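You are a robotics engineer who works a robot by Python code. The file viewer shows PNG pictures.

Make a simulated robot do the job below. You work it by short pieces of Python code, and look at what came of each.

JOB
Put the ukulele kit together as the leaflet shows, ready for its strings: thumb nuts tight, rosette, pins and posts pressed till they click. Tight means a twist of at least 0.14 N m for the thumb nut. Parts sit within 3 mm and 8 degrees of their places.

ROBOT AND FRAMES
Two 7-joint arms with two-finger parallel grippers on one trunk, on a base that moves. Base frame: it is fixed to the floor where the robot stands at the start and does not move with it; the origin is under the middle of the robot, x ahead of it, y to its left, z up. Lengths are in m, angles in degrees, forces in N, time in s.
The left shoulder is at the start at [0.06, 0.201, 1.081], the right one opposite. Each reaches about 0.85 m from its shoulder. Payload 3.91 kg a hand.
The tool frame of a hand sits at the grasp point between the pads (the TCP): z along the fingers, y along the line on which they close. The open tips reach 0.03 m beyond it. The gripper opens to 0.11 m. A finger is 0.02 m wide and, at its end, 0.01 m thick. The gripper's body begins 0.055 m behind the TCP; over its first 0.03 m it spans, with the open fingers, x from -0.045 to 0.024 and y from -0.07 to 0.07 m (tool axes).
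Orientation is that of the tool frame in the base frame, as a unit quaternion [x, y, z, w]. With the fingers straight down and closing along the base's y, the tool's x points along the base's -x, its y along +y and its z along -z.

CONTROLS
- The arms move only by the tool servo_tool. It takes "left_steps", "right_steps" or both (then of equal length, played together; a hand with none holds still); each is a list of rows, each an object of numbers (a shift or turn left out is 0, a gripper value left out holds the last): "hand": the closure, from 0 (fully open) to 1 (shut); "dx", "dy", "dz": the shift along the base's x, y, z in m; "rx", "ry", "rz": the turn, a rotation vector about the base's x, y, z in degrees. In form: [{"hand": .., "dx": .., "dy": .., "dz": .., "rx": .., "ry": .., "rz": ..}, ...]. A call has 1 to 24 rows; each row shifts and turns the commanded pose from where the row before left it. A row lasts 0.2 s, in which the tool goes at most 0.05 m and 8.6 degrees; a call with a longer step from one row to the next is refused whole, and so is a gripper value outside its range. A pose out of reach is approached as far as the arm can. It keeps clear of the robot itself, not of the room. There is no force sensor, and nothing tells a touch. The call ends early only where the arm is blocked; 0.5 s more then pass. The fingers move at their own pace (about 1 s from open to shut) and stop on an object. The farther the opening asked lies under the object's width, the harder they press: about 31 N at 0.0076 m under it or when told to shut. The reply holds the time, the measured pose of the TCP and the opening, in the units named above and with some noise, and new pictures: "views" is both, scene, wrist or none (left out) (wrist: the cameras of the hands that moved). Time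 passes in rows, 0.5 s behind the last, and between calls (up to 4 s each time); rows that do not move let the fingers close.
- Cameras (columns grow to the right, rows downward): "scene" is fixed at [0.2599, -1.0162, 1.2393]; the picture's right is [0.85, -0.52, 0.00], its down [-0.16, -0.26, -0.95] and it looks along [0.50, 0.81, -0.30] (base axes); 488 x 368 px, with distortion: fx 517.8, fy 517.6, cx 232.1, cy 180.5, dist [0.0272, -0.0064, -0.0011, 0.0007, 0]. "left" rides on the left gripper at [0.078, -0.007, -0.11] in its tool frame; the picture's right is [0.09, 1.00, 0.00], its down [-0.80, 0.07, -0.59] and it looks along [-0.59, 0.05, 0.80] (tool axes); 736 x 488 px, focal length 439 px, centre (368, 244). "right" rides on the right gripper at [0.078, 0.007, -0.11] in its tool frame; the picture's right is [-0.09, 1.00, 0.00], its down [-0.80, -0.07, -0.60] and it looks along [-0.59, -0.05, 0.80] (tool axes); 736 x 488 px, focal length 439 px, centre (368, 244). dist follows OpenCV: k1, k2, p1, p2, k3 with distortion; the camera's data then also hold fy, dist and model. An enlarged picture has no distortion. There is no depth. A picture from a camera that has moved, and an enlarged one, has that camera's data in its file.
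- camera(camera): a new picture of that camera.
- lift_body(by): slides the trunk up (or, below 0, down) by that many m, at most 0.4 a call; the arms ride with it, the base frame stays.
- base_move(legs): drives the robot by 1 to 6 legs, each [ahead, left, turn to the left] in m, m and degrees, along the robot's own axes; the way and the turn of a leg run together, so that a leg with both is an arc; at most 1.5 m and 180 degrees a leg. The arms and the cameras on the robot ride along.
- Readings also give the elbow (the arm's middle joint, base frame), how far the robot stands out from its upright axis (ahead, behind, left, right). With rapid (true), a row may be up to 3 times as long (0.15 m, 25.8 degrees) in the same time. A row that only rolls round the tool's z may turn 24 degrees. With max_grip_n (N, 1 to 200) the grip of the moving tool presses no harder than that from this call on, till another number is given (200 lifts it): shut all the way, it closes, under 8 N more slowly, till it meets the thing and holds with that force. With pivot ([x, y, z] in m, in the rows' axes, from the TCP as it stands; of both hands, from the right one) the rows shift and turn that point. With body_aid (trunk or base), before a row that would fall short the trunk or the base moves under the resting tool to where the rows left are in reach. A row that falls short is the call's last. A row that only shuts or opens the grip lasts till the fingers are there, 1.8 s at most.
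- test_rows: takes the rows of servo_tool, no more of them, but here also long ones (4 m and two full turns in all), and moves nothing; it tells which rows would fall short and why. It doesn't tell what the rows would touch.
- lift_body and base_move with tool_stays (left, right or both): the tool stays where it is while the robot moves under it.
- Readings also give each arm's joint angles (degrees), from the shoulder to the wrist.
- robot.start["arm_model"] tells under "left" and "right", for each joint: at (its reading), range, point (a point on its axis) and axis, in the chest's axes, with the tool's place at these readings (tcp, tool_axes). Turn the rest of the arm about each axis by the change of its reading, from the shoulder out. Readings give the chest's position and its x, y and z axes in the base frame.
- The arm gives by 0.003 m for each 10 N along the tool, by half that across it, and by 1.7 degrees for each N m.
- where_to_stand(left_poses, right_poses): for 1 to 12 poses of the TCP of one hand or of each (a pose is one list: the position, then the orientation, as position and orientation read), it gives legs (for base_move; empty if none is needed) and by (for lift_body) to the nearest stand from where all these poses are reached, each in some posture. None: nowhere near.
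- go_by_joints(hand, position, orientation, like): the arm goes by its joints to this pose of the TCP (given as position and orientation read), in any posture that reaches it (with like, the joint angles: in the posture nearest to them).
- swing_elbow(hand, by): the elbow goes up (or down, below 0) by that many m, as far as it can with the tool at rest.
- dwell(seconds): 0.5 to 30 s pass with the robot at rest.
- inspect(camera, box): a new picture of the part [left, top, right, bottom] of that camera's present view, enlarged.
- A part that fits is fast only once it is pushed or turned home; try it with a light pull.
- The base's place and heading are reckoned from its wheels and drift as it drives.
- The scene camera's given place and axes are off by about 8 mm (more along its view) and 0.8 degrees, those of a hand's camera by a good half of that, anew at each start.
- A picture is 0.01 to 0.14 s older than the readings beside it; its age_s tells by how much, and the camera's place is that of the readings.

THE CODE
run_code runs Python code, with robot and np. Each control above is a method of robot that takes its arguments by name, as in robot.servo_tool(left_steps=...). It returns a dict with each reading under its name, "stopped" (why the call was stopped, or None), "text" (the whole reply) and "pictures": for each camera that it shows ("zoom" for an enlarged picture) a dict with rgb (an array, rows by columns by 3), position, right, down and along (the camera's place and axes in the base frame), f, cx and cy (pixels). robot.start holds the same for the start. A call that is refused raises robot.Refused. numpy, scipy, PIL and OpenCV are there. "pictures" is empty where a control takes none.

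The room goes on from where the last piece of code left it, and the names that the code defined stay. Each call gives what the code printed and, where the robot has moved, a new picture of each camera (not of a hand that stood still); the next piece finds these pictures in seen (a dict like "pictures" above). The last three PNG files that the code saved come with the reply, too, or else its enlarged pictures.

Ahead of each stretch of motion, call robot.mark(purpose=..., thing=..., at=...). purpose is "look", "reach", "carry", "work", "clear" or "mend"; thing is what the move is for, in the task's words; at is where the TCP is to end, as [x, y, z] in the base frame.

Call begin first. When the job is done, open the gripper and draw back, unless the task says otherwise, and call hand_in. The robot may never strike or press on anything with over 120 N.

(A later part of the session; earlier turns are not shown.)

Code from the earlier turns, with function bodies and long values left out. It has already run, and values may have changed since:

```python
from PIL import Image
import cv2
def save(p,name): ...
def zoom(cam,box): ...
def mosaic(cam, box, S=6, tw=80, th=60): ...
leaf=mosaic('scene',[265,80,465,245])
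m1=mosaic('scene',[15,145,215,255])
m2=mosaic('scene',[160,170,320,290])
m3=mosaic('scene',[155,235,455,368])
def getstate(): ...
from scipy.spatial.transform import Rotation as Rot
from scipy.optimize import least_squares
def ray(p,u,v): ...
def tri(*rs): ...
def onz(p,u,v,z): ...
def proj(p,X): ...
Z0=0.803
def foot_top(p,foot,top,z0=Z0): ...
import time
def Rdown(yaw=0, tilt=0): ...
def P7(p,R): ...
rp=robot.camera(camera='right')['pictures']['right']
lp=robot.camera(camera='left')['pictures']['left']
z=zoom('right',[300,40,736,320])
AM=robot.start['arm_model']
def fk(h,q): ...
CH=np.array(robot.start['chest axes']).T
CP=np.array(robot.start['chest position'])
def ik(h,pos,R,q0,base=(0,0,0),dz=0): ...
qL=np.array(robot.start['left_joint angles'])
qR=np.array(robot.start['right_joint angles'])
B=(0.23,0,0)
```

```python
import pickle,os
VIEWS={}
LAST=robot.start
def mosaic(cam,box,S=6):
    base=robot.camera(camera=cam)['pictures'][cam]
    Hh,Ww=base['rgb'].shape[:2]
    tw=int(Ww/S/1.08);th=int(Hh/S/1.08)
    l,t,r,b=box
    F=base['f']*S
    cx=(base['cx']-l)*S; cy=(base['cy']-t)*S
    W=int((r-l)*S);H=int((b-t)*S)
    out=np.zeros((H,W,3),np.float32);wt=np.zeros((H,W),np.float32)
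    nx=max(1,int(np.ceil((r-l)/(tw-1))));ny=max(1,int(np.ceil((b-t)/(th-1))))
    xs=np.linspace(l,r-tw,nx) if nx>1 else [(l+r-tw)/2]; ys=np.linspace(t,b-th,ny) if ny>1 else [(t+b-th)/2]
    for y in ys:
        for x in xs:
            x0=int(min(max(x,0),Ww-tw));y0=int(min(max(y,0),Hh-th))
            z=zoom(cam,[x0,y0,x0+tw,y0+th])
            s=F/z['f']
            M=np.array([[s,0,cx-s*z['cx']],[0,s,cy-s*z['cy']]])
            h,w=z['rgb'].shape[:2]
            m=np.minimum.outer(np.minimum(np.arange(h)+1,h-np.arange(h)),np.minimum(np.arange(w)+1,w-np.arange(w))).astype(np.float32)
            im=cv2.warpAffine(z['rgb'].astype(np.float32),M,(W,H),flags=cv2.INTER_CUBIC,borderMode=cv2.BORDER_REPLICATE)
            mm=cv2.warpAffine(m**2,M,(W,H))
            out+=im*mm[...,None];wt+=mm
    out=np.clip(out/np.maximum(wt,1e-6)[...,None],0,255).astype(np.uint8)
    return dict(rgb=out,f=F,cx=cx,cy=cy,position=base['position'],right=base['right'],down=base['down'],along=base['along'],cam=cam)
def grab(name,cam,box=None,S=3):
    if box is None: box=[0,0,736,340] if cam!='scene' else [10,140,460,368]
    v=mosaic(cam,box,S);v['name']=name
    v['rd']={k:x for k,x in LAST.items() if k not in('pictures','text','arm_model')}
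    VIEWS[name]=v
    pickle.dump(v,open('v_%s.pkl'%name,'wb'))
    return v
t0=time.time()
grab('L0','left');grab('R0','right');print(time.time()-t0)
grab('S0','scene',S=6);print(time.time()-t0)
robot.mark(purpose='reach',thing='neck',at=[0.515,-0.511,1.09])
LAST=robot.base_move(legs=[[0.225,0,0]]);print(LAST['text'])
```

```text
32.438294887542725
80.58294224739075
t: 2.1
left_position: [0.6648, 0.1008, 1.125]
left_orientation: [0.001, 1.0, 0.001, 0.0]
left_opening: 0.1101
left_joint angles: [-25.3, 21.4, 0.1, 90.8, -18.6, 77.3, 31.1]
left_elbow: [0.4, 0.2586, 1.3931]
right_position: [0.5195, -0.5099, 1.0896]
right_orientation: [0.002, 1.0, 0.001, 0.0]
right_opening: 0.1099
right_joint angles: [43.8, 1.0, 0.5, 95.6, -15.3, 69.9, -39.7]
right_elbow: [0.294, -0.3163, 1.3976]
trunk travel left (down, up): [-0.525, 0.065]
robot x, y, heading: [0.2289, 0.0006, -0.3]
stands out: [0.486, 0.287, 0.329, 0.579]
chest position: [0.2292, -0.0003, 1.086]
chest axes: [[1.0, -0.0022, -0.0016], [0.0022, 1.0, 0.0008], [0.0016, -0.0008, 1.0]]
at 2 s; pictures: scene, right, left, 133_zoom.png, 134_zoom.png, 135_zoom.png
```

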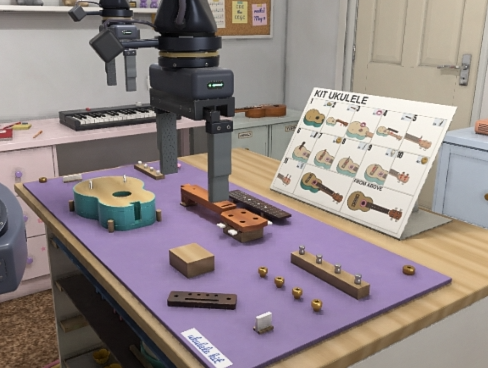

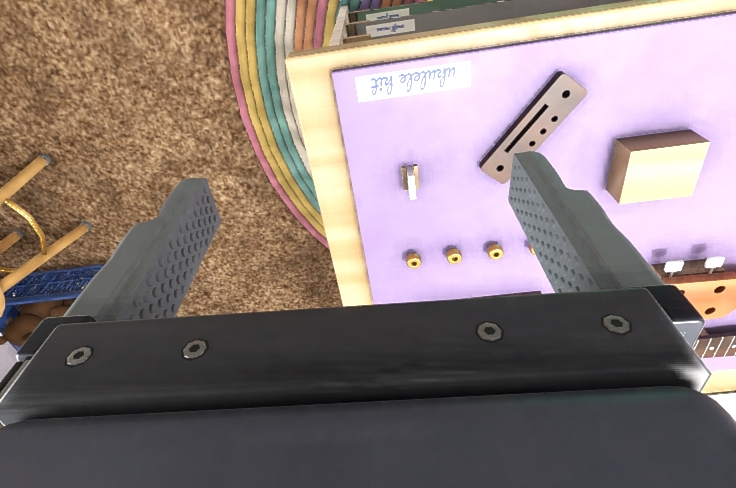

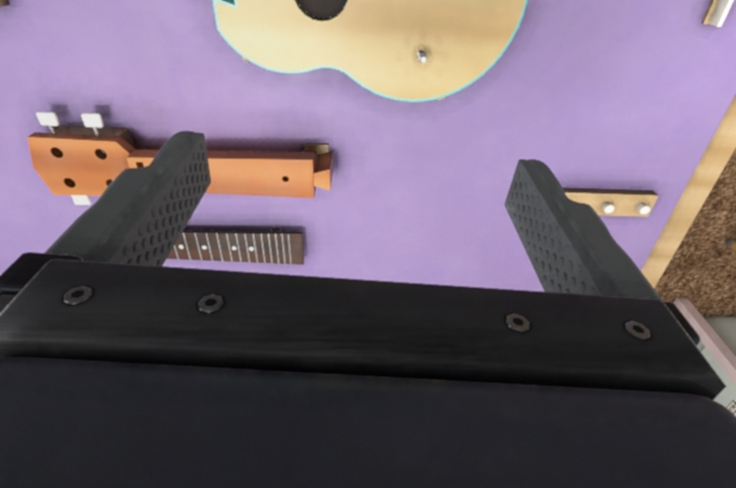

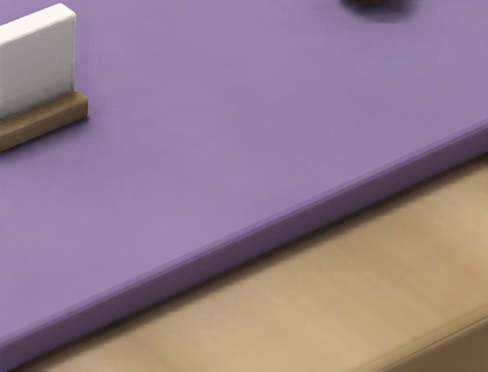

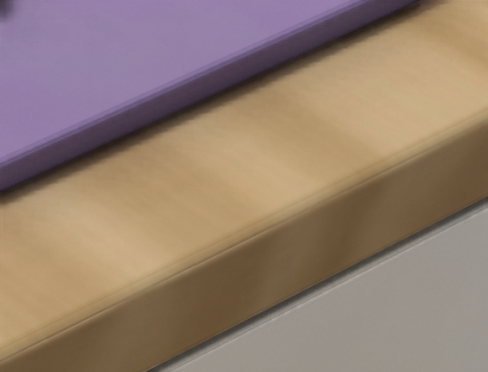

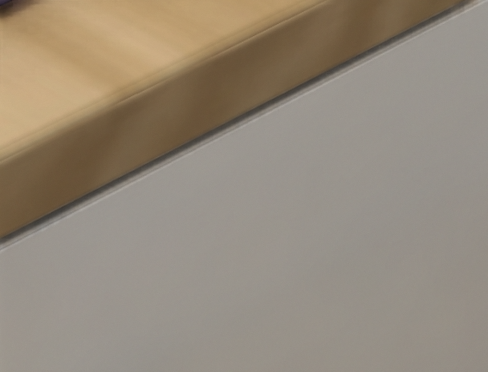

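```python
for c in ['left','right']:
    p=robot.camera(camera=c)['pictures'][c];print(p['position'],p['along'],p['right'],p['age_s'],seen[c]['position'])
grab('L1','left',[0,0,736,300]);grab('R1','right',[150,0,736,370])
grab('S1','scene',[90,20,250,215],S=4)
save(VIEWS['L1'],'a.png');save(VIEWS['R1'],'b.png');save(VIEWS['S1'],'c.png')
```

```text
[0.5853 0.0952 1.2369] [ 0.5912  0.0525 -0.8048] [-0.0863  0.9963  0.0016] 0.045 [0.5853 0.0952 1.2369]
[ 0.4429 -0.5024  1.1976] [ 0.5928 -0.0547 -0.8035] [ 0.0916  0.9958 -0.0002] 0.029 [ 0.4429 -0.5024  1.1976]
at 2 s; pictures: b.png, c.png
```

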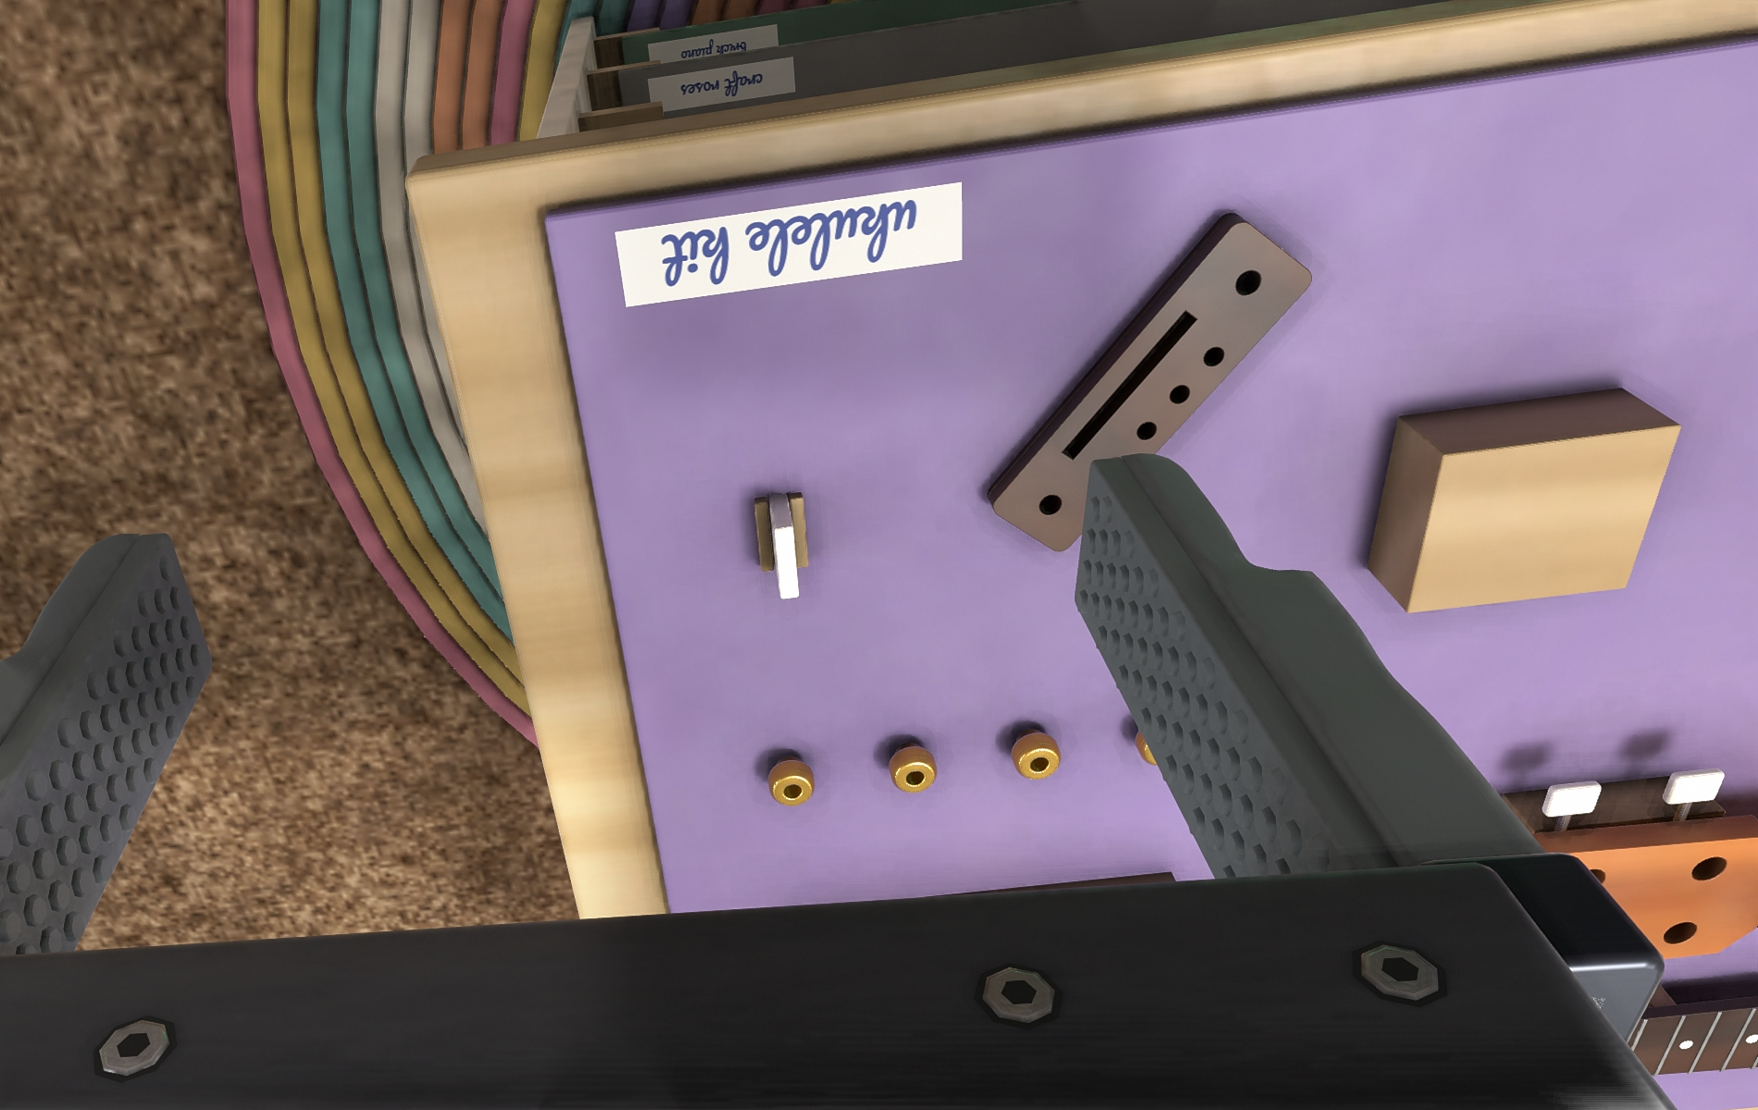

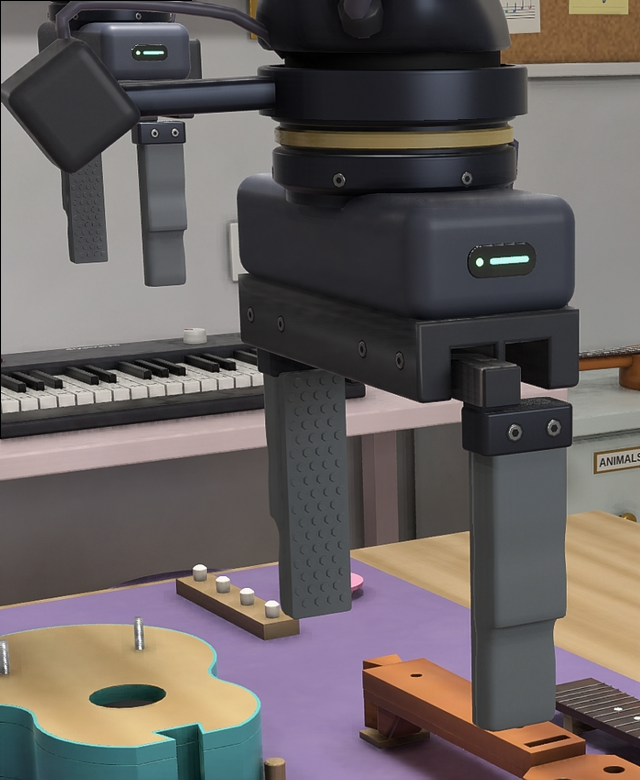

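```python
def camR(p): return np.stack([p['right'],p['down'],p['along']],1)
for i in range(4):
    LAST=robot.dwell(seconds=0.5)
    out=[LAST['t']]
    for h in ['left','right']:
        p=robot.camera(camera=h)['pictures'][h]
        pp,R,pts=fk(h,LAST[h+'_joint angles']);C=np.array(LAST['chest axes']).T
        print(LAST['t'],h,LAST[h+'_position'],LAST[h+'_orientation'],'cam',p['position'],p['along'],p['right'],'fk',C@pp+LAST['chest position'],LAST[h+'_joint angles'])
    print(LAST['chest position'],LAST['chest axes'][0],LAST['robot x, y, heading'])
def crop(v,box,name,k=1):
    l,t,r,b=box;im=Image.fromarray(v['rgb'][t:b,l:r]);im.resize((int(im.width*k),int(im.height*k)),Image.BICUBIC).save(name)
crop(VIEWS['L1'],[0,0,1400,850],'a.png');crop(VIEWS['L1'],[1200,0,2208,850],'b.png')
```

```text
2.6 left [0.6639, 0.1009, 1.1263] [0.001, 1.0, 0.001, 0.0] cam [0.5852 0.0939 1.237 ] [ 0.5937  0.0531 -0.803 ] [-0.0861  0.9963  0.0023] fk [0.678  0.102  1.1166] [-25.4, 21.4, 0.1, 90.9, -18.6, 77.3, 31.1]
2.6 right [0.5194, -0.5088, 1.0899] [0.001, 1.0, 0.0, 0.0] cam [ 0.4421 -0.5025  1.1969] [ 0.5925 -0.054  -0.8037] [0.0915 0.9958 0.0005] fk [ 0.5344 -0.5087  1.0832] [43.8, 1.0, 0.5, 95.6, -15.3, 69.9, -39.7]
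[0.2287, -0.0003, 1.086] [1.0, -0.0023, -0.0013] [0.2287, 0.0006, -0.3]
3.1 left [0.6639, 0.1009, 1.1263] [0.001, 1.0, 0.001, 0.0] cam [0.5851 0.0938 1.237 ] [ 0.5936  0.053  -0.803 ] [-0.086   0.9963  0.0023] fk [0.678  0.102  1.1166] [-25.4, 21.4, 0.1, 90.9, -18.6, 77.3, 31.1]
3.1 right [0.5194, -0.5088, 1.0899] [0.001, 1.0, 0.0, 0.0] cam [ 0.442  -0.5025  1.1969] [ 0.5925 -0.0539 -0.8037] [0.0915 0.9958 0.0006] fk [ 0.5344 -0.5087  1.0832] [43.8, 1.0, 0.5, 95.6, -15.3, 69.9, -39.7]
[0.2287, -0.0003, 1.086] [1.0, -0.0023, -0.0013] [0.2287, 0.0006, -0.3]
3.6 left [0.6639, 0.1009, 1.1263] [0.001, 1.0, 0.001, 0.0] cam [0.5851 0.0939 1.237 ] [ 0.5937  0.053  -0.803 ] [-0.086   0.9963  0.0023] fk [0.678  0.102  1.1166] [-25.4, 21.4, 0.1, 90.9, -18.6, 77.3, 31.1]
3.6 right [0.5194, -0.5088, 1.0899] [0.001, 1.0, 0.0, 0.0] cam [ 0.442  -0.5025  1.1969] [ 0.5925 -0.0539 -0.8037] [0.0914 0.9958 0.0006] fk [ 0.5344 -0.5087  1.0832] [43.8, 1.0, 0.5, 95.6, -15.3, 69.9, -39.7]
[0.2287, -0.0003, 1.086] [1.0, -0.0023, -0.0013] [0.2287, 0.0006, -0.3]
4.1 left [0.6639, 0.1009, 1.1263] [0.001, 1.0, 0.001, 0.0] cam [0.5851 0.0939 1.237 ] [ 0.5937  0.053  -0.803 ] [-0.086   0.9963  0.0023] fk [0.678  0.102  1.1166] [-25.4, 21.4, 0.1, 90.9, -18.6, 77.3, 31.1]
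4.1 right [0.5194, -0.5088, 1.0899] [0.001, 1.0, 0.0, 0.0] cam [ 0.4421 -0.5025  1.1969] [ 0.5925 -0.0539 -0.8037] [0.0914 0.9958 0.0006] fk [ 0.5344 -0.5087  1.0832] [43.8, 1.0, 0.5, 95.6, -15.3, 69.9, -39.7]
[0.2287, -0.0003, 1.086] [1.0, -0.0023, -0.0013] [0.2287, 0.0006, -0.3]
at 4 s; pictures: scene, a.png, b.png
```

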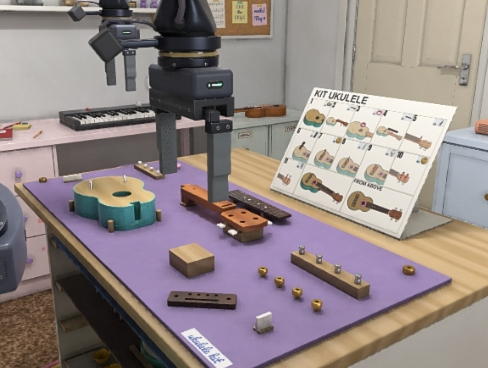

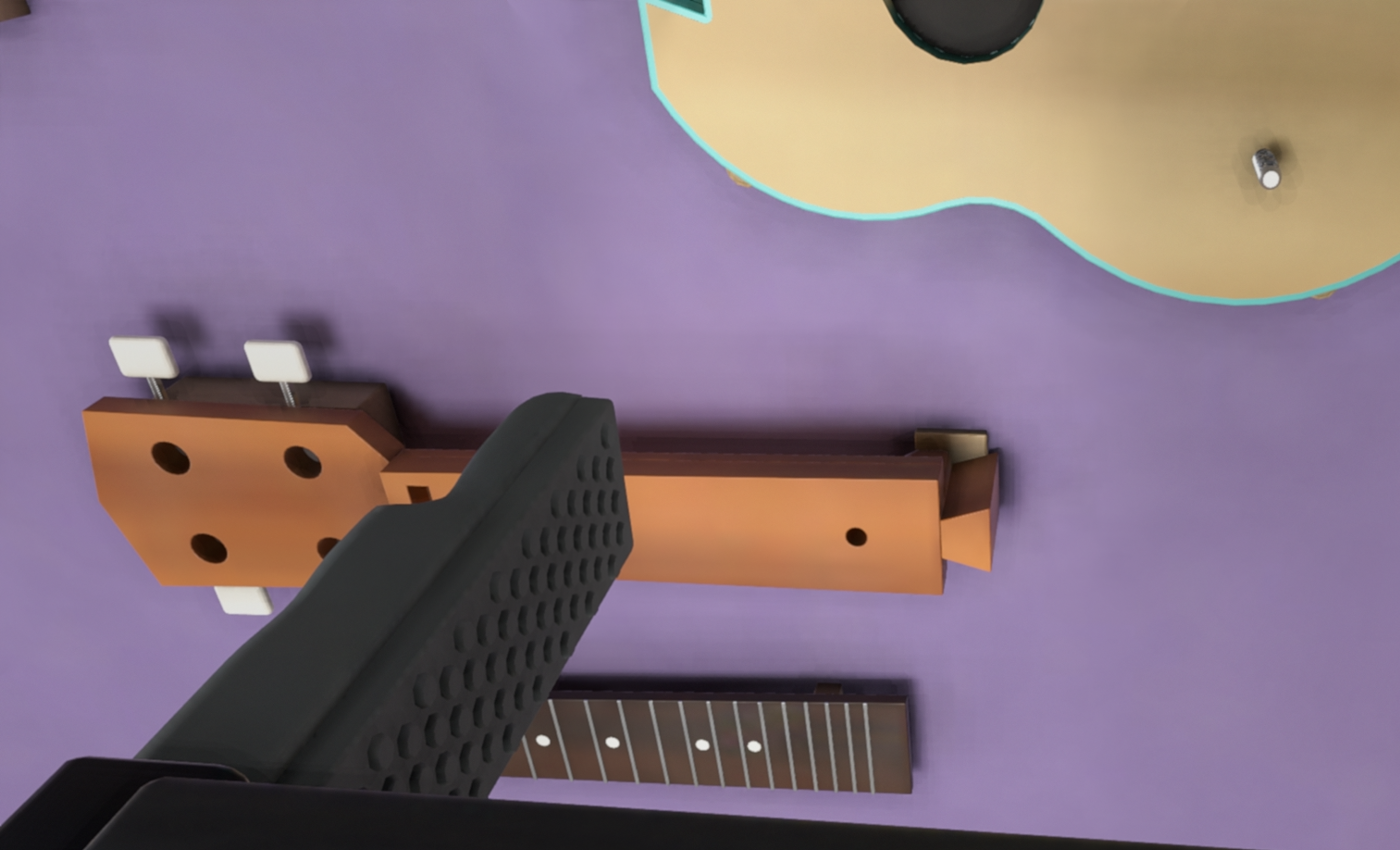

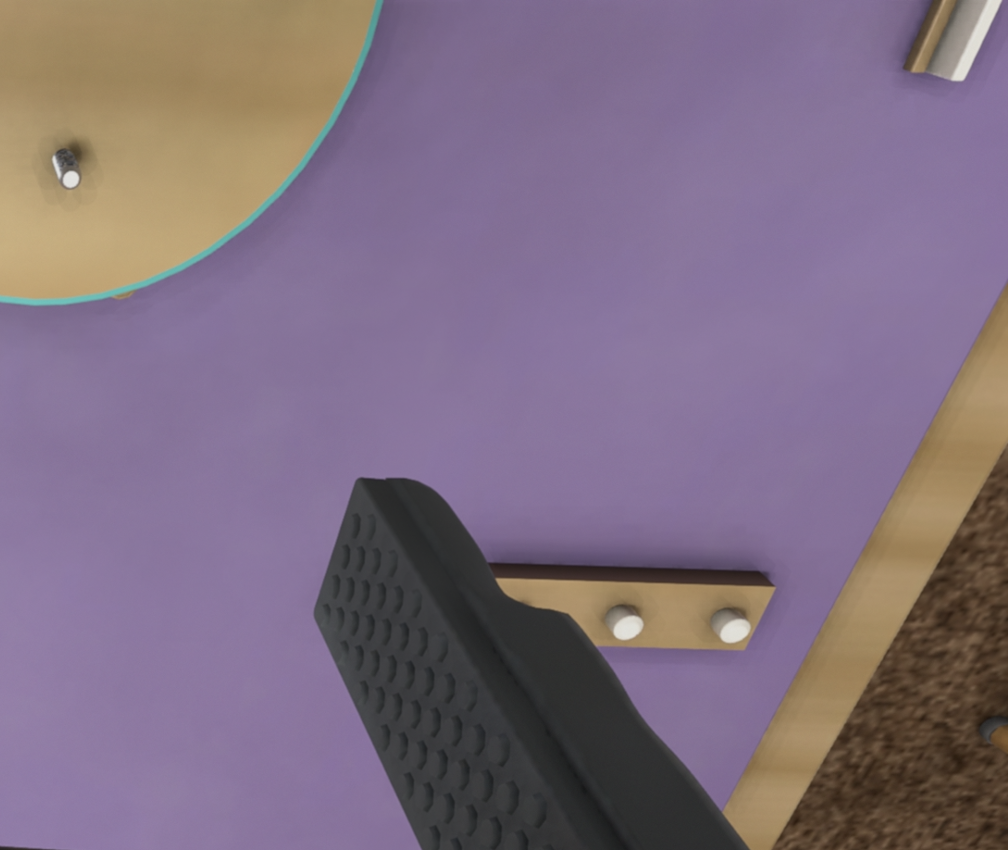

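```python
def shift_between(v1,v2,box1):
    # box in v1 px; find in v2 with the same f
    l,t,r,b=box1;dx=v2['cx']-v1['cx'];dy=v2['cy']-v1['cy']
    a=cv2.cvtColor(v1['rgb'][t:b,l:r],cv2.COLOR_RGB2GRAY).astype(np.float32)
    g=cv2.cvtColor(v2['rgb'],cv2.COLOR_RGB2GRAY).astype(np.float32)
    m=cv2.matchTemplate(g,a,cv2.TM_CCOEFF_NORMED);y,x=np.unravel_index(m.argmax(),m.shape)
    sx=(m[y,x-1]-m[y,x+1])/2/(m[y,x-1]-2*m[y,x]+m[y,x+1]);sy=(m[y-1,x]-m[y+1,x])/2/(m[y-1,x]-2*m[y,x]+m[y+1,x])
    return x+sx-l-dx,y+sy-t-dy,m.max()
v=mosaic('left',[230,100,440,240],3)
print(shift_between(VIEWS['L1'],v,[820,440,1020,610]))
X=onz(VIEWS['L1'],900,520,0.85);print('predicted',proj(v,X)-[v['cx'],v['cy']]-(np.array([900,520])-[VIEWS['L1']['cx'],VIEWS['L1']['cy']]))
v=mosaic('right',[330,40,540,180],3)
print(shift_between(VIEWS['R1'],v,[600,170,980,320]))
X=onz(VIEWS['R1'],800,250,0.80);print('predicted',proj(v,X)-[v['cx'],v['cy']]-(np.array([800,250])-[VIEWS['R1']['cx'],VIEWS['R1']['cy']]))
for n in ['L0','L1','R0','R1']:
    v=VIEWS[n];h=v['cam'];R=Rot.from_quat(v['rd'][h+'_orientation']).as_matrix()
    print(n,R.T@(v['position']-v['rd'][h+'_position']),R.T@v['along'],R.T@v['right'])
for h in ['left','right']:
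    v=robot.camera(camera=h)['pictures'][h];R=Rot.from_quat(LAST[h+'_orientation']).as_matrix()
    print(h,R.T@(v['position']-LAST[h+'_position']),R.T@v['along'],R.T@v['right'])
save(cv2.resize(VIEWS['L0']['rgb'],None,fx=.1,fy=.1) is None or dict(rgb=VIEWS['L0']['rgb'][200:900,500:1500]),'a.png') if False else crop(VIEWS['L0'],[600,350,1500,900],'a.png',1.5)
```

```text
(np.float64(0.24342474341392517), np.float64(0.907772570848465), np.float32(0.99835306))
predicted [ 3.2801 -3.3245]
(np.float64(0.032649677246809006), np.float64(1.3221691846847534), np.float32(0.99271363))
predicted [-0.5668  3.9895]
L0 [ 0.0794 -0.0075 -0.1123] [-0.5918  0.0538  0.8043] [ 0.0887  0.996  -0.0014]
L1 [ 0.0795 -0.0055 -0.1119] [-0.5911  0.0521  0.8049] [0.0883 0.9961 0.0004]
R0 [ 0.0782  0.0088 -0.1081] [-0.5916 -0.053   0.8045] [-0.0883  0.9961  0.0007]
R1 [ 0.0766  0.0074 -0.108 ] [-0.593  -0.0539  0.8034] [-0.0876  0.9962  0.0022]
left [ 0.0788 -0.0069 -0.1107] [-0.5936  0.0526  0.8031] [ 0.088   0.9961 -0.0003]
right [ 0.0773  0.0061 -0.107 ] [-0.5926 -0.0527  0.8037] [-0.0894  0.996  -0.0006]
at 4 s; pictures: a.png
```

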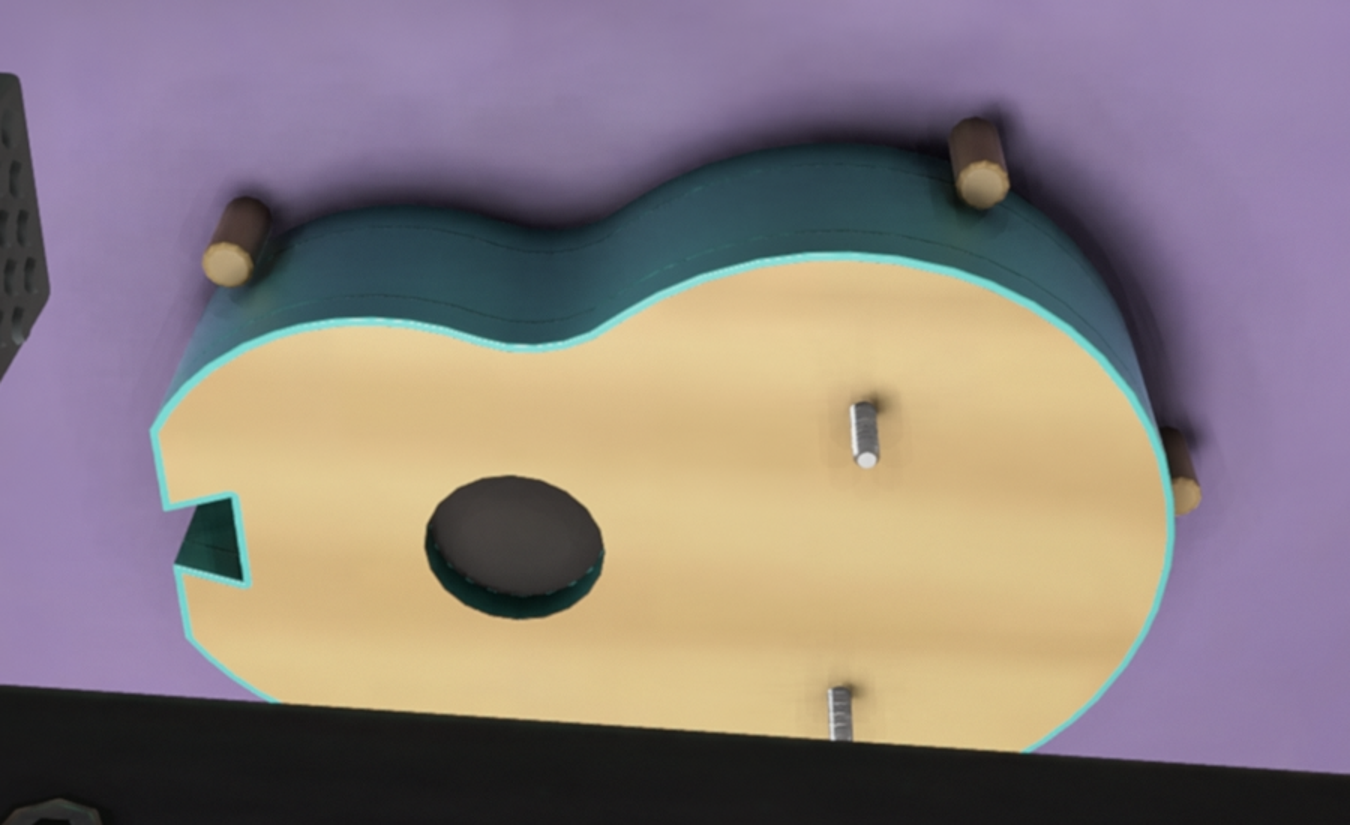

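```python
from scipy.ndimage import map_coordinates,gaussian_filter
def smooth(v,s=1.0):
    key='sm%.1f'%s
    if key not in v: v[key]=cv2.GaussianBlur(v['rgb'].astype(np.float32),(0,0),s)
    return v[key]
def edge_search(v,pts,nrm,w,s=1.0,pol=0):
    im=smooth(v,s);ts=np.arange(-w-1,w+1.01,0.25)
    P=pts[:,None,:]+nrm[:,None,:]*ts[None,:,None]
    val=np.stack([map_coordinates(im[...,c],[P[...,1],P[...,0]],order=1,mode='nearest') for c in range(3)],-1)
    d=val[:,8:]-val[:,:-8]
    g=np.linalg.norm(d,axis=-1)
    if pol: g=g*(np.sign(d.sum(-1))==pol)
    tt=ts[4:-4];i=g.argmax(1);out=np.zeros(len(pts))
    for k in range(len(pts)):
        a=max(i[k]-6,0);b=min(i[k]+7,len(tt));ww=np.maximum(g[k,a:b]-0.7*g[k,i[k]],0)+1e-9
        out[k]=(ww*tt[a:b]).sum()/ww.sum()
    return pts+nrm*out[:,None],g.max(1)
def onz_many(p,uv,z):
    d=np.outer((uv[:,0]-p['cx'])/p['f'],p['right'])+np.outer((uv[:,1]-p['cy'])/p['f'],p['down'])+p['along']
    return p['position']+d*((z-p['position'][2])/d[:,2])[:,None]
def circ(v,uv,r,z,w=5,arc=(0,360),pol=0,s=1.0,fixr=False,n=72):
    # horizontal circle; returns centre pixel, radius, rms px, edge points
    C=onz(v,*uv,z);th=np.radians(np.linspace(arc[0],arc[1],n,endpoint=False)) if len(arc)==2 and not hasattr(arc[0],'__len__') else np.radians(np.concatenate([np.linspace(a,b,n//len(arc)) for a,b in arc]))
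    U=np.stack([np.cos(th),np.sin(th),0*th],1);T=np.stack([-np.sin(th),np.cos(th),0*th],1)
    for ww in [w,max(w/2,2),2]:
        p=proj(v,C+r*U);t=proj(v,C+r*U+1e-5*T)-p;t/=np.linalg.norm(t,axis=1)[:,None]
        nr=np.stack([t[:,1],-t[:,0]],1);nr*=np.sign(((p-proj(v,C))*nr).sum(1))[:,None]
        e,g=edge_search(v,p,nr,ww,s,pol)
        def f(x):
            rr=r if fixr else x[2]/1000
            return ((proj(v,np.array([x[0]/1000,x[1]/1000,z])+rr*U)-e)*nr).sum(1)*np.minimum(g/np.median(g),1)
        sol=least_squares(f,[C[0]*1000,C[1]*1000,r*1000],loss='cauchy',f_scale=0.6)
        C=np.array([sol.x[0]/1000,sol.x[1]/1000,z])
        if not fixr: r=sol.x[2]/1000
    return dict(uv=proj(v,C),r=r,C=C,rms=float(np.median(abs(sol.fun))),e=e,curve=proj(v,C+r*U))
def line(v,a,b,w=4,f0=0.1,f1=0.9,pol=0,s=1.0):
    a=np.array(a,float);b=np.array(b,float)
    for ww in [w,2]:
        d=(b-a)/np.linalg.norm(b-a);nr=np.array([d[1],-d[0]]);ts=np.linspace(f0,f1,30)
        p=a+np.outer(ts,b-a);e,g=edge_search(v,p,np.tile(nr,(30,1)),ww,s,pol)
        off=(e-p)@nr
        sol=least_squares(lambda x:x[0]*(1-ts)+x[1]*ts-off,[np.median(off)]*2,loss='cauchy',f_scale=0.4)
        a=a+nr*sol.x[0];b=b+nr*sol.x[1]
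    return a,b,e
def isect(l1,l2):
    h=lambda l:np.cross([*l[0],1],[*l[1],1]);x=np.cross(h(l1),h(l2));return x[:2]/x[2]
def corner(v,p,a,b,w=4,f0=0.12,f1=0.88,s=1.0):
    l1=line(v,p,a,w,f0,f1,s=s);l2=line(v,p,b,w,f0,f1,s=s);return dict(uv=isect(l1,l2),e=np.r_[l1[2],l2[2]])
def sheet(items,name,R=30,k=3,cols=7):
    tiles=[]
    for lab,v,m in items:
        u0,v0=[int(round(x)) for x in m['uv']];RR=int(m.get('R',R));kk=R*k/RR
        M=np.array([[kk,0,R*k-kk*u0],[0,kk,R*k-kk*v0]],float)
        t=cv2.warpAffine(v['rgb'],M,(2*R*k,2*R*k),flags=cv2.INTER_CUBIC)
        for q in m.get('e',[]):
            x,y=M@[*q,1];cv2.circle(t,(int(round(x)),int(round(y))),0,(0,255,0),-1)
        x,y=M@[*m['uv'],1];cv2.drawMarker(t,(int(round(x)),int(round(y))),(255,0,0),cv2.MARKER_CROSS,9,1)
        cv2.putText(t,lab,(2,12),cv2.FONT_HERSHEY_SIMPLEX,0.42,(255,255,0),1);tiles.append(t)
    while len(tiles)%cols: tiles.append(np.zeros_like(tiles[0]))
    Image.fromarray(np.vstack([np.hstack(tiles[i:i+cols]) for i in range(0,len(tiles),cols)])).save(name)
for nm,m in [('m1',m1),('m2',m2),('m3',m3)]: m['cam']='scene';m['name']=nm;VIEWS[nm]=m
OBS=[];ITEMS=[]
def add(vn,pn,m,sig=0.5):
    if not isinstance(m,dict): m=dict(uv=np.array(m,float))
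    global OBS
    OBS=[o for o in OBS if not(o[0]==vn and o[1]==pn)]
    OBS.append((vn,pn,np.array(m['uv'],float),sig));ITEMS.append((vn+' '+pn,VIEWS[vn],m))
    if 'r' in m: print(vn,pn,'d=%.2f'%(m['r']*2000),'rms %.2f'%m['rms'],m['C'])
def addc(vn,pn,uv,r,z,sig=0.4,**k): add(vn,pn,circ(VIEWS[vn],uv,r,z,**k),sig)
def addk(vn,pn,p,a,b,sig=0.6,**k): add(vn,pn,corner(VIEWS[vn],p,a,b,**k),sig)
# neck holes (h1 near/body side, h2 far/body side, h3 near/tip, h4 far/tip)
for pn,uv in zip(['h1','h2','h3','h4'],[(424,273),(501,255),(494,310),(572,290)]): addc('m2',pn,uv,0.005,0.842,pol=1)
addc('m2','n1',(204,113),0.003,0.848,pol=1);addc('m2','n2',(356,189),0.003,0.848,pol=1)
for pn,uv in zip(['h1','h3','h4'],[(303,461),(171,457),(209,548)]): addc('L1',pn,uv,0.005,0.842,pol=1)
addc('L1','n1',(856,537),0.003,0.848,pol=1)
for pn,uv in zip(['h1','h2'],[(1709,868),(1680,932)]): addc('R1',pn,uv,0.005,0.842,pol=1)
for pn,uv in zip(['d1','d2','d3','d4'],[(506,164),(537,177),(590,202),(633,221)]): addc('m2',pn,uv,0.0025,0.826,pol=-1,w=3)
for pn,uv in zip(['d1','d2','d3','d4'],[(754,746),(702,745),(612,742),(543,740)]): addc('L1',pn,uv,0.0025,0.826,pol=-1,w=3)
addc('R1','d4',(1686,1045),0.0025,0.826,pol=-1,w=3)
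for pn,uv,r in zip(['bA','bB','p1','p2','p3','p4'],[(126,366),(441,382),(210,354),(262,357),(314,359),(366,362)],[.0035]*2+[.003]*4): addc('m3',pn,uv,r,0.812,pol=1,w=3)
for pn,uv,r in zip(['bA','bB','p1','p2','p3'],[(1247,282),(1050,504),(1213,356),(1179,394),(1146,430)],[.0035]*2+[.003]*4): addc('R1',pn,uv,r,0.812,pol=1,w=3)
for pn,uv in zip(['u1','u2','u3','u4'],[(647,198),(745,259),(853,324),(969,396)]): addc('m3',pn,uv,0.0032,0.819,pol=1,w=3)
for pn,uv in zip(['u2','u3','u4'],[(1039,764),(915,778),(792,791)]): addc('R1',pn,uv,0.0032,0.819,pol=1,w=3)
addc('m1','sh',(641,293),0.021,0.857,pol=1)
addc('L0','sh',(600+515/1.5,350+547/1.5),0.021,0.857,pol=1)
addc('L1','sh',(963,-5),0.021,0.857,pol=1,arc=(-75,75),w=10)
sheet(ITEMS,'a.png');ITEMS=[]
crop(VIEWS['R0'],[950,560,1850,1000],'b.png',1.5);crop(VIEWS['L0'],[1500,300,2208,900],'c.png',1.5)
```

```text
m2 h1 d=11.18 rms 0.13 [ 0.7842 -0.1507  0.842 ]
m2 h2 d=11.20 rms 0.13 [ 0.8167 -0.1495  0.842 ]
m2 h3 d=11.26 rms 0.13 [ 0.7867 -0.1923  0.842 ]
m2 h4 d=11.25 rms 0.12 [ 0.8194 -0.1909  0.842 ]
m2 n1 d=6.64 rms 0.09 [0.7918 0.0302 0.848 ]
m2 n2 d=6.68 rms 0.08 [ 0.799  -0.0782  0.848 ]
L1 h1 d=11.33 rms 0.06 [ 0.7893 -0.1467  0.842 ]
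L1 h3 d=11.28 rms 0.09 [ 0.7915 -0.1887  0.842 ]
L1 h4 d=11.23 rms 0.10 [ 0.8243 -0.1868  0.842 ]
L1 n1 d=6.80 rms 0.08 [0.7979 0.0319 0.848 ]
R1 h1 d=11.33 rms 0.10 [ 0.8018 -0.1499  0.842 ]
R1 h2 d=11.33 rms 0.10 [ 0.8349 -0.1483  0.842 ]
m2 d1 d=4.88 rms 0.10 [ 0.8955 -0.0309  0.826 ]
m2 d2 d=4.90 rms 0.06 [ 0.8969 -0.0505  0.826 ]
m2 d3 d=4.89 rms 0.09 [ 0.8991 -0.0847  0.826 ]
m2 d4 d=4.99 rms 0.07 [ 0.9009 -0.1112  0.826 ]
L1 d1 d=5.14 rms 0.08 [ 0.9056 -0.0137  0.826 ]
L1 d2 d=5.18 rms 0.07 [ 0.9065 -0.0338  0.826 ]
L1 d3 d=5.15 rms 0.05 [ 0.9083 -0.0686  0.826 ]
L1 d4 d=5.12 rms 0.05 [ 0.9096 -0.0954  0.826 ]
R1 d4 d=5.15 rms 0.14 [ 0.9222 -0.105   0.826 ]
m3 bA d=6.94 rms 0.11 [ 0.5665 -0.341   0.812 ]
m3 bB d=7.03 rms 0.14 [ 0.6341 -0.3919  0.812 ]
m3 p1 d=5.81 rms 0.10 [ 0.5882 -0.3474  0.812 ]
m3 p2 d=5.76 rms 0.07 [ 0.5995 -0.3559  0.812 ]
m3 p3 d=5.77 rms 0.11 [ 0.6107 -0.3643  0.812 ]
m3 p4 d=5.76 rms 0.10 [ 0.622  -0.3728  0.812 ]
R1 bA d=7.14 rms 0.08 [ 0.5811 -0.3417  0.812 ]
R1 bB d=7.05 rms 0.05 [ 0.6479 -0.3928  0.812 ]
R1 p1 d=5.92 rms 0.05 [ 0.6027 -0.3481  0.812 ]
R1 p2 d=5.88 rms 0.05 [ 0.6138 -0.3566  0.812 ]
R1 p3 d=5.88 rms 0.05 [ 0.6249 -0.3652  0.812 ]
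m3 u1 d=6.21 rms 0.16 [ 0.7321 -0.3453  0.819 ]
m3 u2 d=6.32 rms 0.19 [ 0.735  -0.3898  0.819 ]
m3 u3 d=6.38 rms 0.21 [ 0.7379 -0.4345  0.819 ]
m3 u4 d=6.41 rms 0.22 [ 0.7407 -0.4793  0.819 ]
R1 u2 d=6.45 rms 0.08 [ 0.7494 -0.3898  0.819 ]
R1 u3 d=6.38 rms 0.08 [ 0.7517 -0.4348  0.819 ]
R1 u4 d=6.39 rms 0.09 [ 0.7539 -0.4797  0.819 ]
m1 sh d=42.42 rms 0.23 [0.6235 0.0589 0.857 ]
L0 sh d=42.39 rms 0.20 [0.6325 0.0619 0.857 ]
L1 sh d=33.26 rms 0.62 [0.6406 0.0657 0.857 ]
at 4 s; pictures: a.png, b.png, c.png
```

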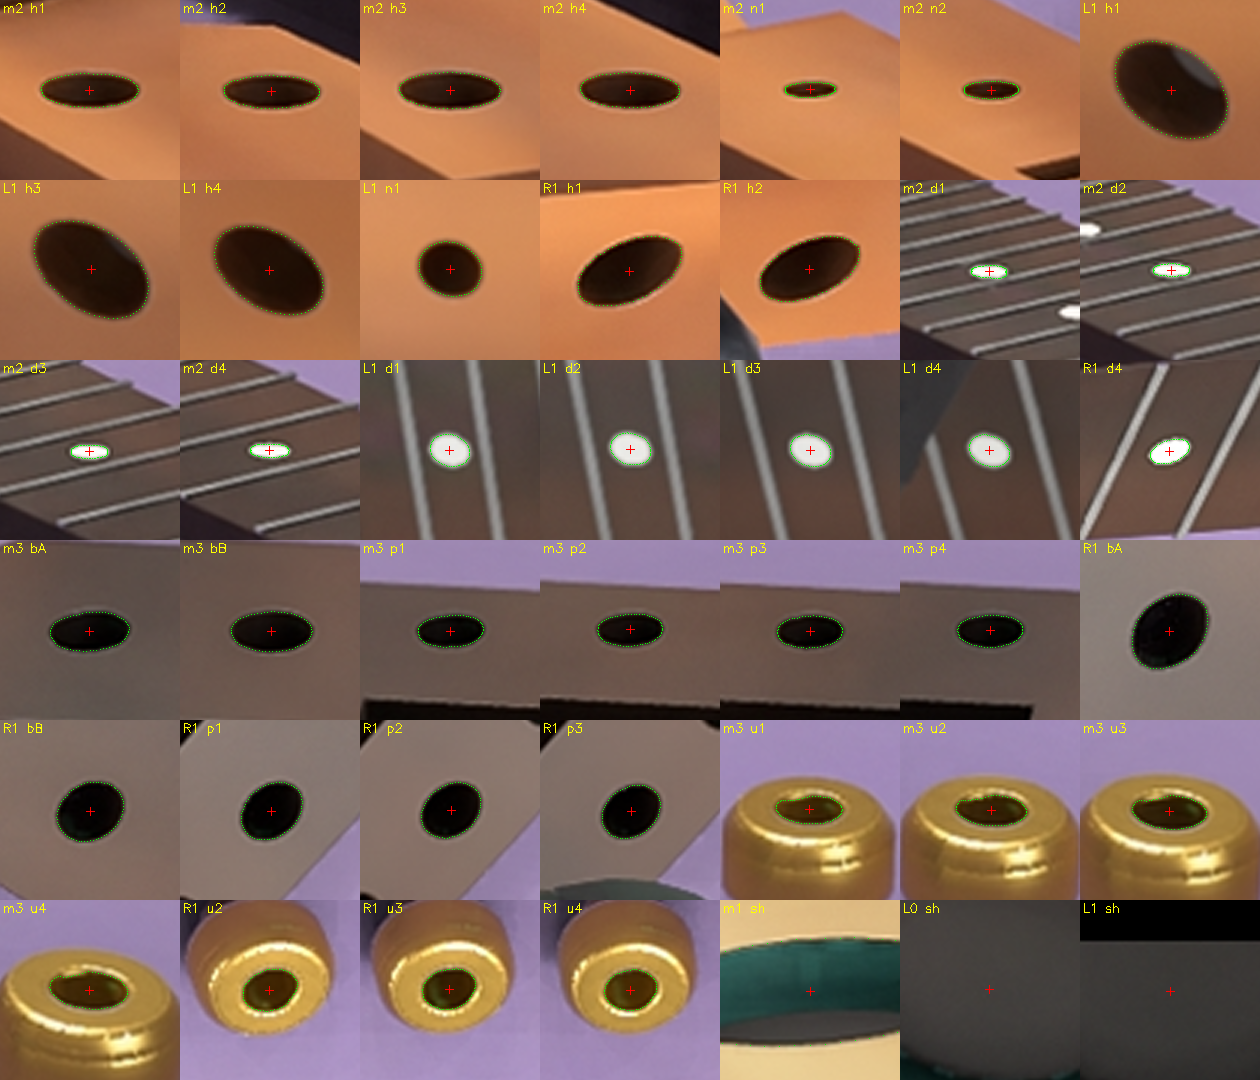

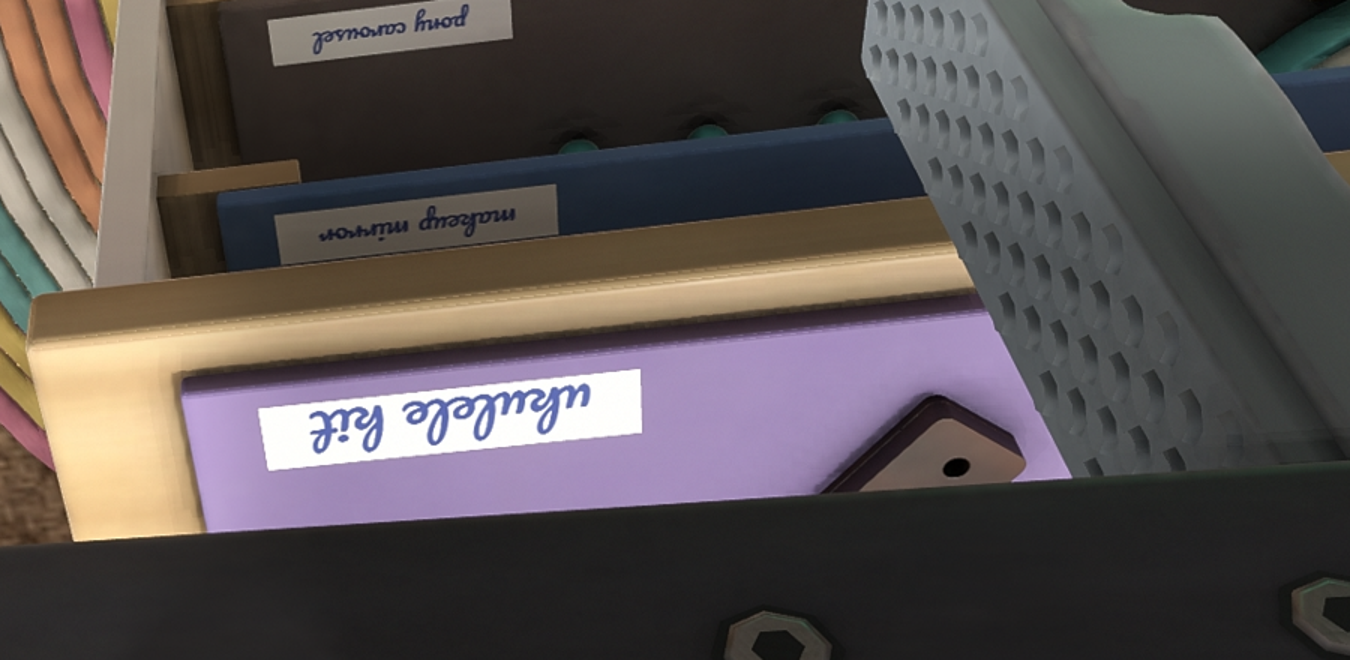

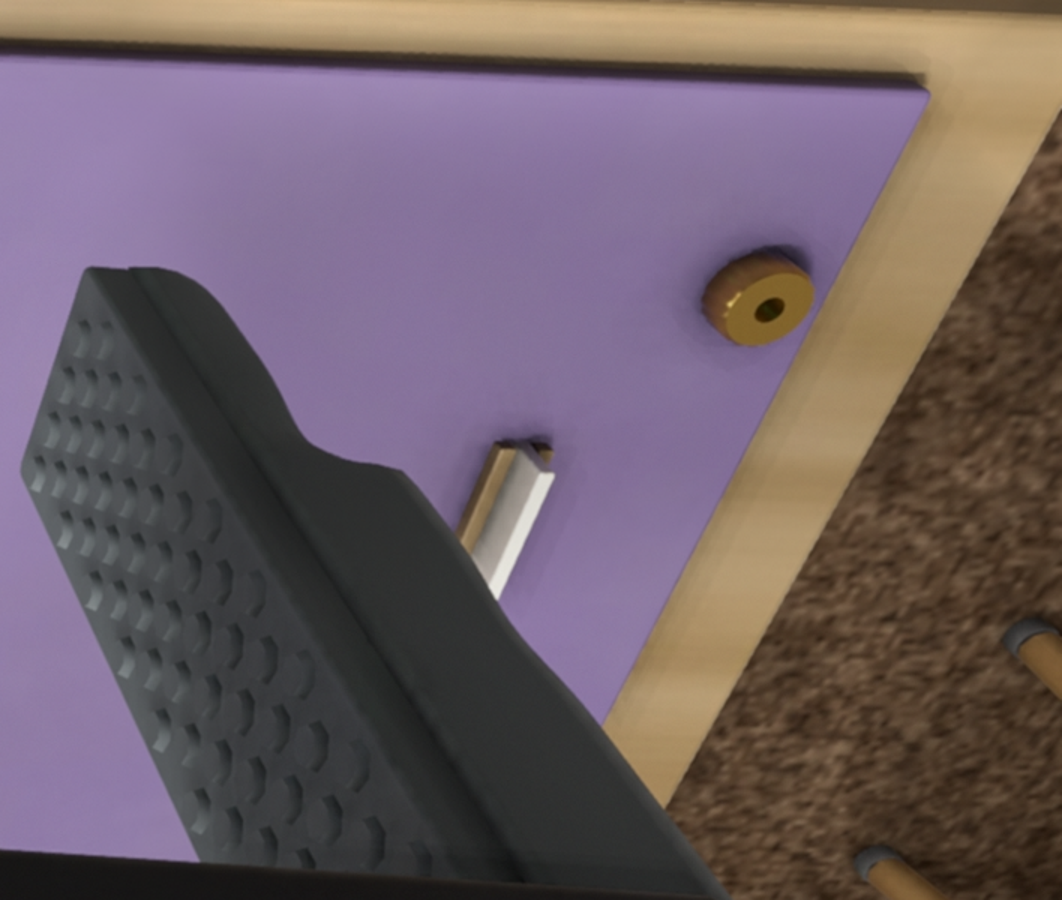

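```python
OBS=[o for o in OBS if not(o[0]=='L1' and o[1]=='sh')]
def quad(vn,names,pts,**k):
    n=len(pts)
    for i in range(n):
        if names[i]: addk(vn,names[i],pts[i],pts[i-1],pts[(i+1)%n],**k)
r0=lambda x,y:(950+x/1.5,560+y/1.5)
l0=lambda x,y:(600+x/1.5,350+y/1.5)
l0b=lambda x,y:(1500+x/1.5,300+y/1.5)
quad('R0',['la','lb','lc','ld'],[r0(640,369),r0(641,432),r0(269,470),r0(258,408)])
quad('R1',['la','lb','lc','ld'],[(962,182),(962,260),(626,307),(615,232)])
quad('m3',['la','lb','lc',None],[(155,586),(234,557),(467,771),(373,796)],f1=0.8)
addc('R0','bA',r0(957,467),0.0035,0.812,pol=1,w=3)
# block top: k1 near/+y, k2 far/+y, k3 far/-y, k4 near/-y
quad('m3',['k1','k2','k3','k4'],[(83,91),(241,45),(356,123),(194,168)])
quad('R1',['k1','k2','k3','k4'],[(1680,425),(1626,588),(1409,612),(1443,455)])
# neck top
addk('L1','nk1',(938,480),(700,477),(944,594),f1=0.25);addk('L1','nk2',(944,594),(700,584),(938,480),f1=0.2)
quad('L1',[None,'dt1','dt2',None],[(940,519),(990,509),(990,571),(942,557)],w=3)
addk('m2','nk1',(124,104),(375,229),(145,100),w=3);addk('m2','nk2',(213,86),(458,210),(190,91),w=3)
addk('m2','dt1',(124,91),(150,98),(175,81),w=2);addk('m2','dt2',(175,81),(124,91),(183,92),w=2)
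quad('L1',[None,'f1','f2',None],[(560,699),(906,703),(912,793),(520,777)],w=3)
quad('m2',['f1','f2','f3','f4'],[(377,136),(467,117),(789,266),(715,286)],w=3)
addc('L0','st1',l0(867,460),0.002,0.877,pol=-1,w=3);addc('L1','st2',(1271,179),0.002,0.877,pol=-1,w=3)
add('m1','st1',(455,211),1.0);add('m1','st2',(657,177.5),1.0)
addc('L0','tL',l0b(769,310),0.0033,0.813,pol=1,w=3);addc('m1','tL',(169,199),0.0033,0.813,pol=1,w=2)
addc('L0','pg1',l0(228,264),0.006,0.826,pol=-1,w=3,sig=1);addc('m1','pg1',(574,456),0.006,0.826,pol=-1,w=3,sig=1)
addc('L0','pg2',l0(982,184),0.006,0.826,pol=-1,w=3,sig=1);addc('m1','pg2',(338,337),0.006,0.826,pol=-1,w=3,sig=1)
addk('L1','pr1',(1974,586),(1720,579),(1946,650));addk('L1','pr2',(1946,650),(1974,586),(1820,647))
add('m1','pr1',(713.5,118.5),1.5)
# body dovetail inner corners
add('L0','bd1',l0(232,497),1);add('L0','bd2',l0(244,580),1);add('L1','bd2',(704,13),1.5);add('m1','bd1',(686,350.5),1.5);add('m1','bd2',(746,338),1.5)
add('L0','bc1',l0(151,431),1);add('L0','bc2',l0(186,637),1);add('L1','bc2',(652,89),1.5);add('m1','bc1',(655,373),1.5)
sheet(ITEMS,'a.png',R=24,k=3,cols=9);ITEMS=[]
items=[]
for vn,pts in [('R1',[(1092,462),(1075,600),(167,535),(213,667)]),('L1',[(612,400),(633,545),(1560,478),(1514,615)]),('S1',[(282,616),(351,607),(478,730),(555,720),(146,285),(186,284),(72,264),(107,262)])]:
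    for q in pts: items.append((vn+str(q),VIEWS[vn],dict(uv=np.array(q,float))))
sheet(items,'b.png',R=24,k=5,cols=4)
```

```text
R0 bA d=6.80 rms 0.08 [ 0.5817 -0.3428  0.812 ]
L0 st1 d=3.85 rms 0.11 [0.5869 0.1399 0.877 ]
L1 st2 d=4.04 rms 0.05 [0.6684 0.1463 0.877 ]
L0 tL d=6.41 rms 0.05 [0.5386 0.4374 0.813 ]
m1 tL d=6.62 rms 0.09 [0.5258 0.4248 0.813 ]
L0 pg1 d=10.98 rms 0.35 [ 0.5791 -0.0089  0.826 ]
m1 pg1 d=11.82 rms 0.31 [ 0.5713 -0.0102  0.826 ]
L0 pg2 d=11.22 rms 0.32 [0.5435 0.1636 0.826 ]
m1 pg2 d=12.54 rms 0.19 [0.5345 0.1586 0.826 ]
at 4 s; pictures: a.png, b.png
```

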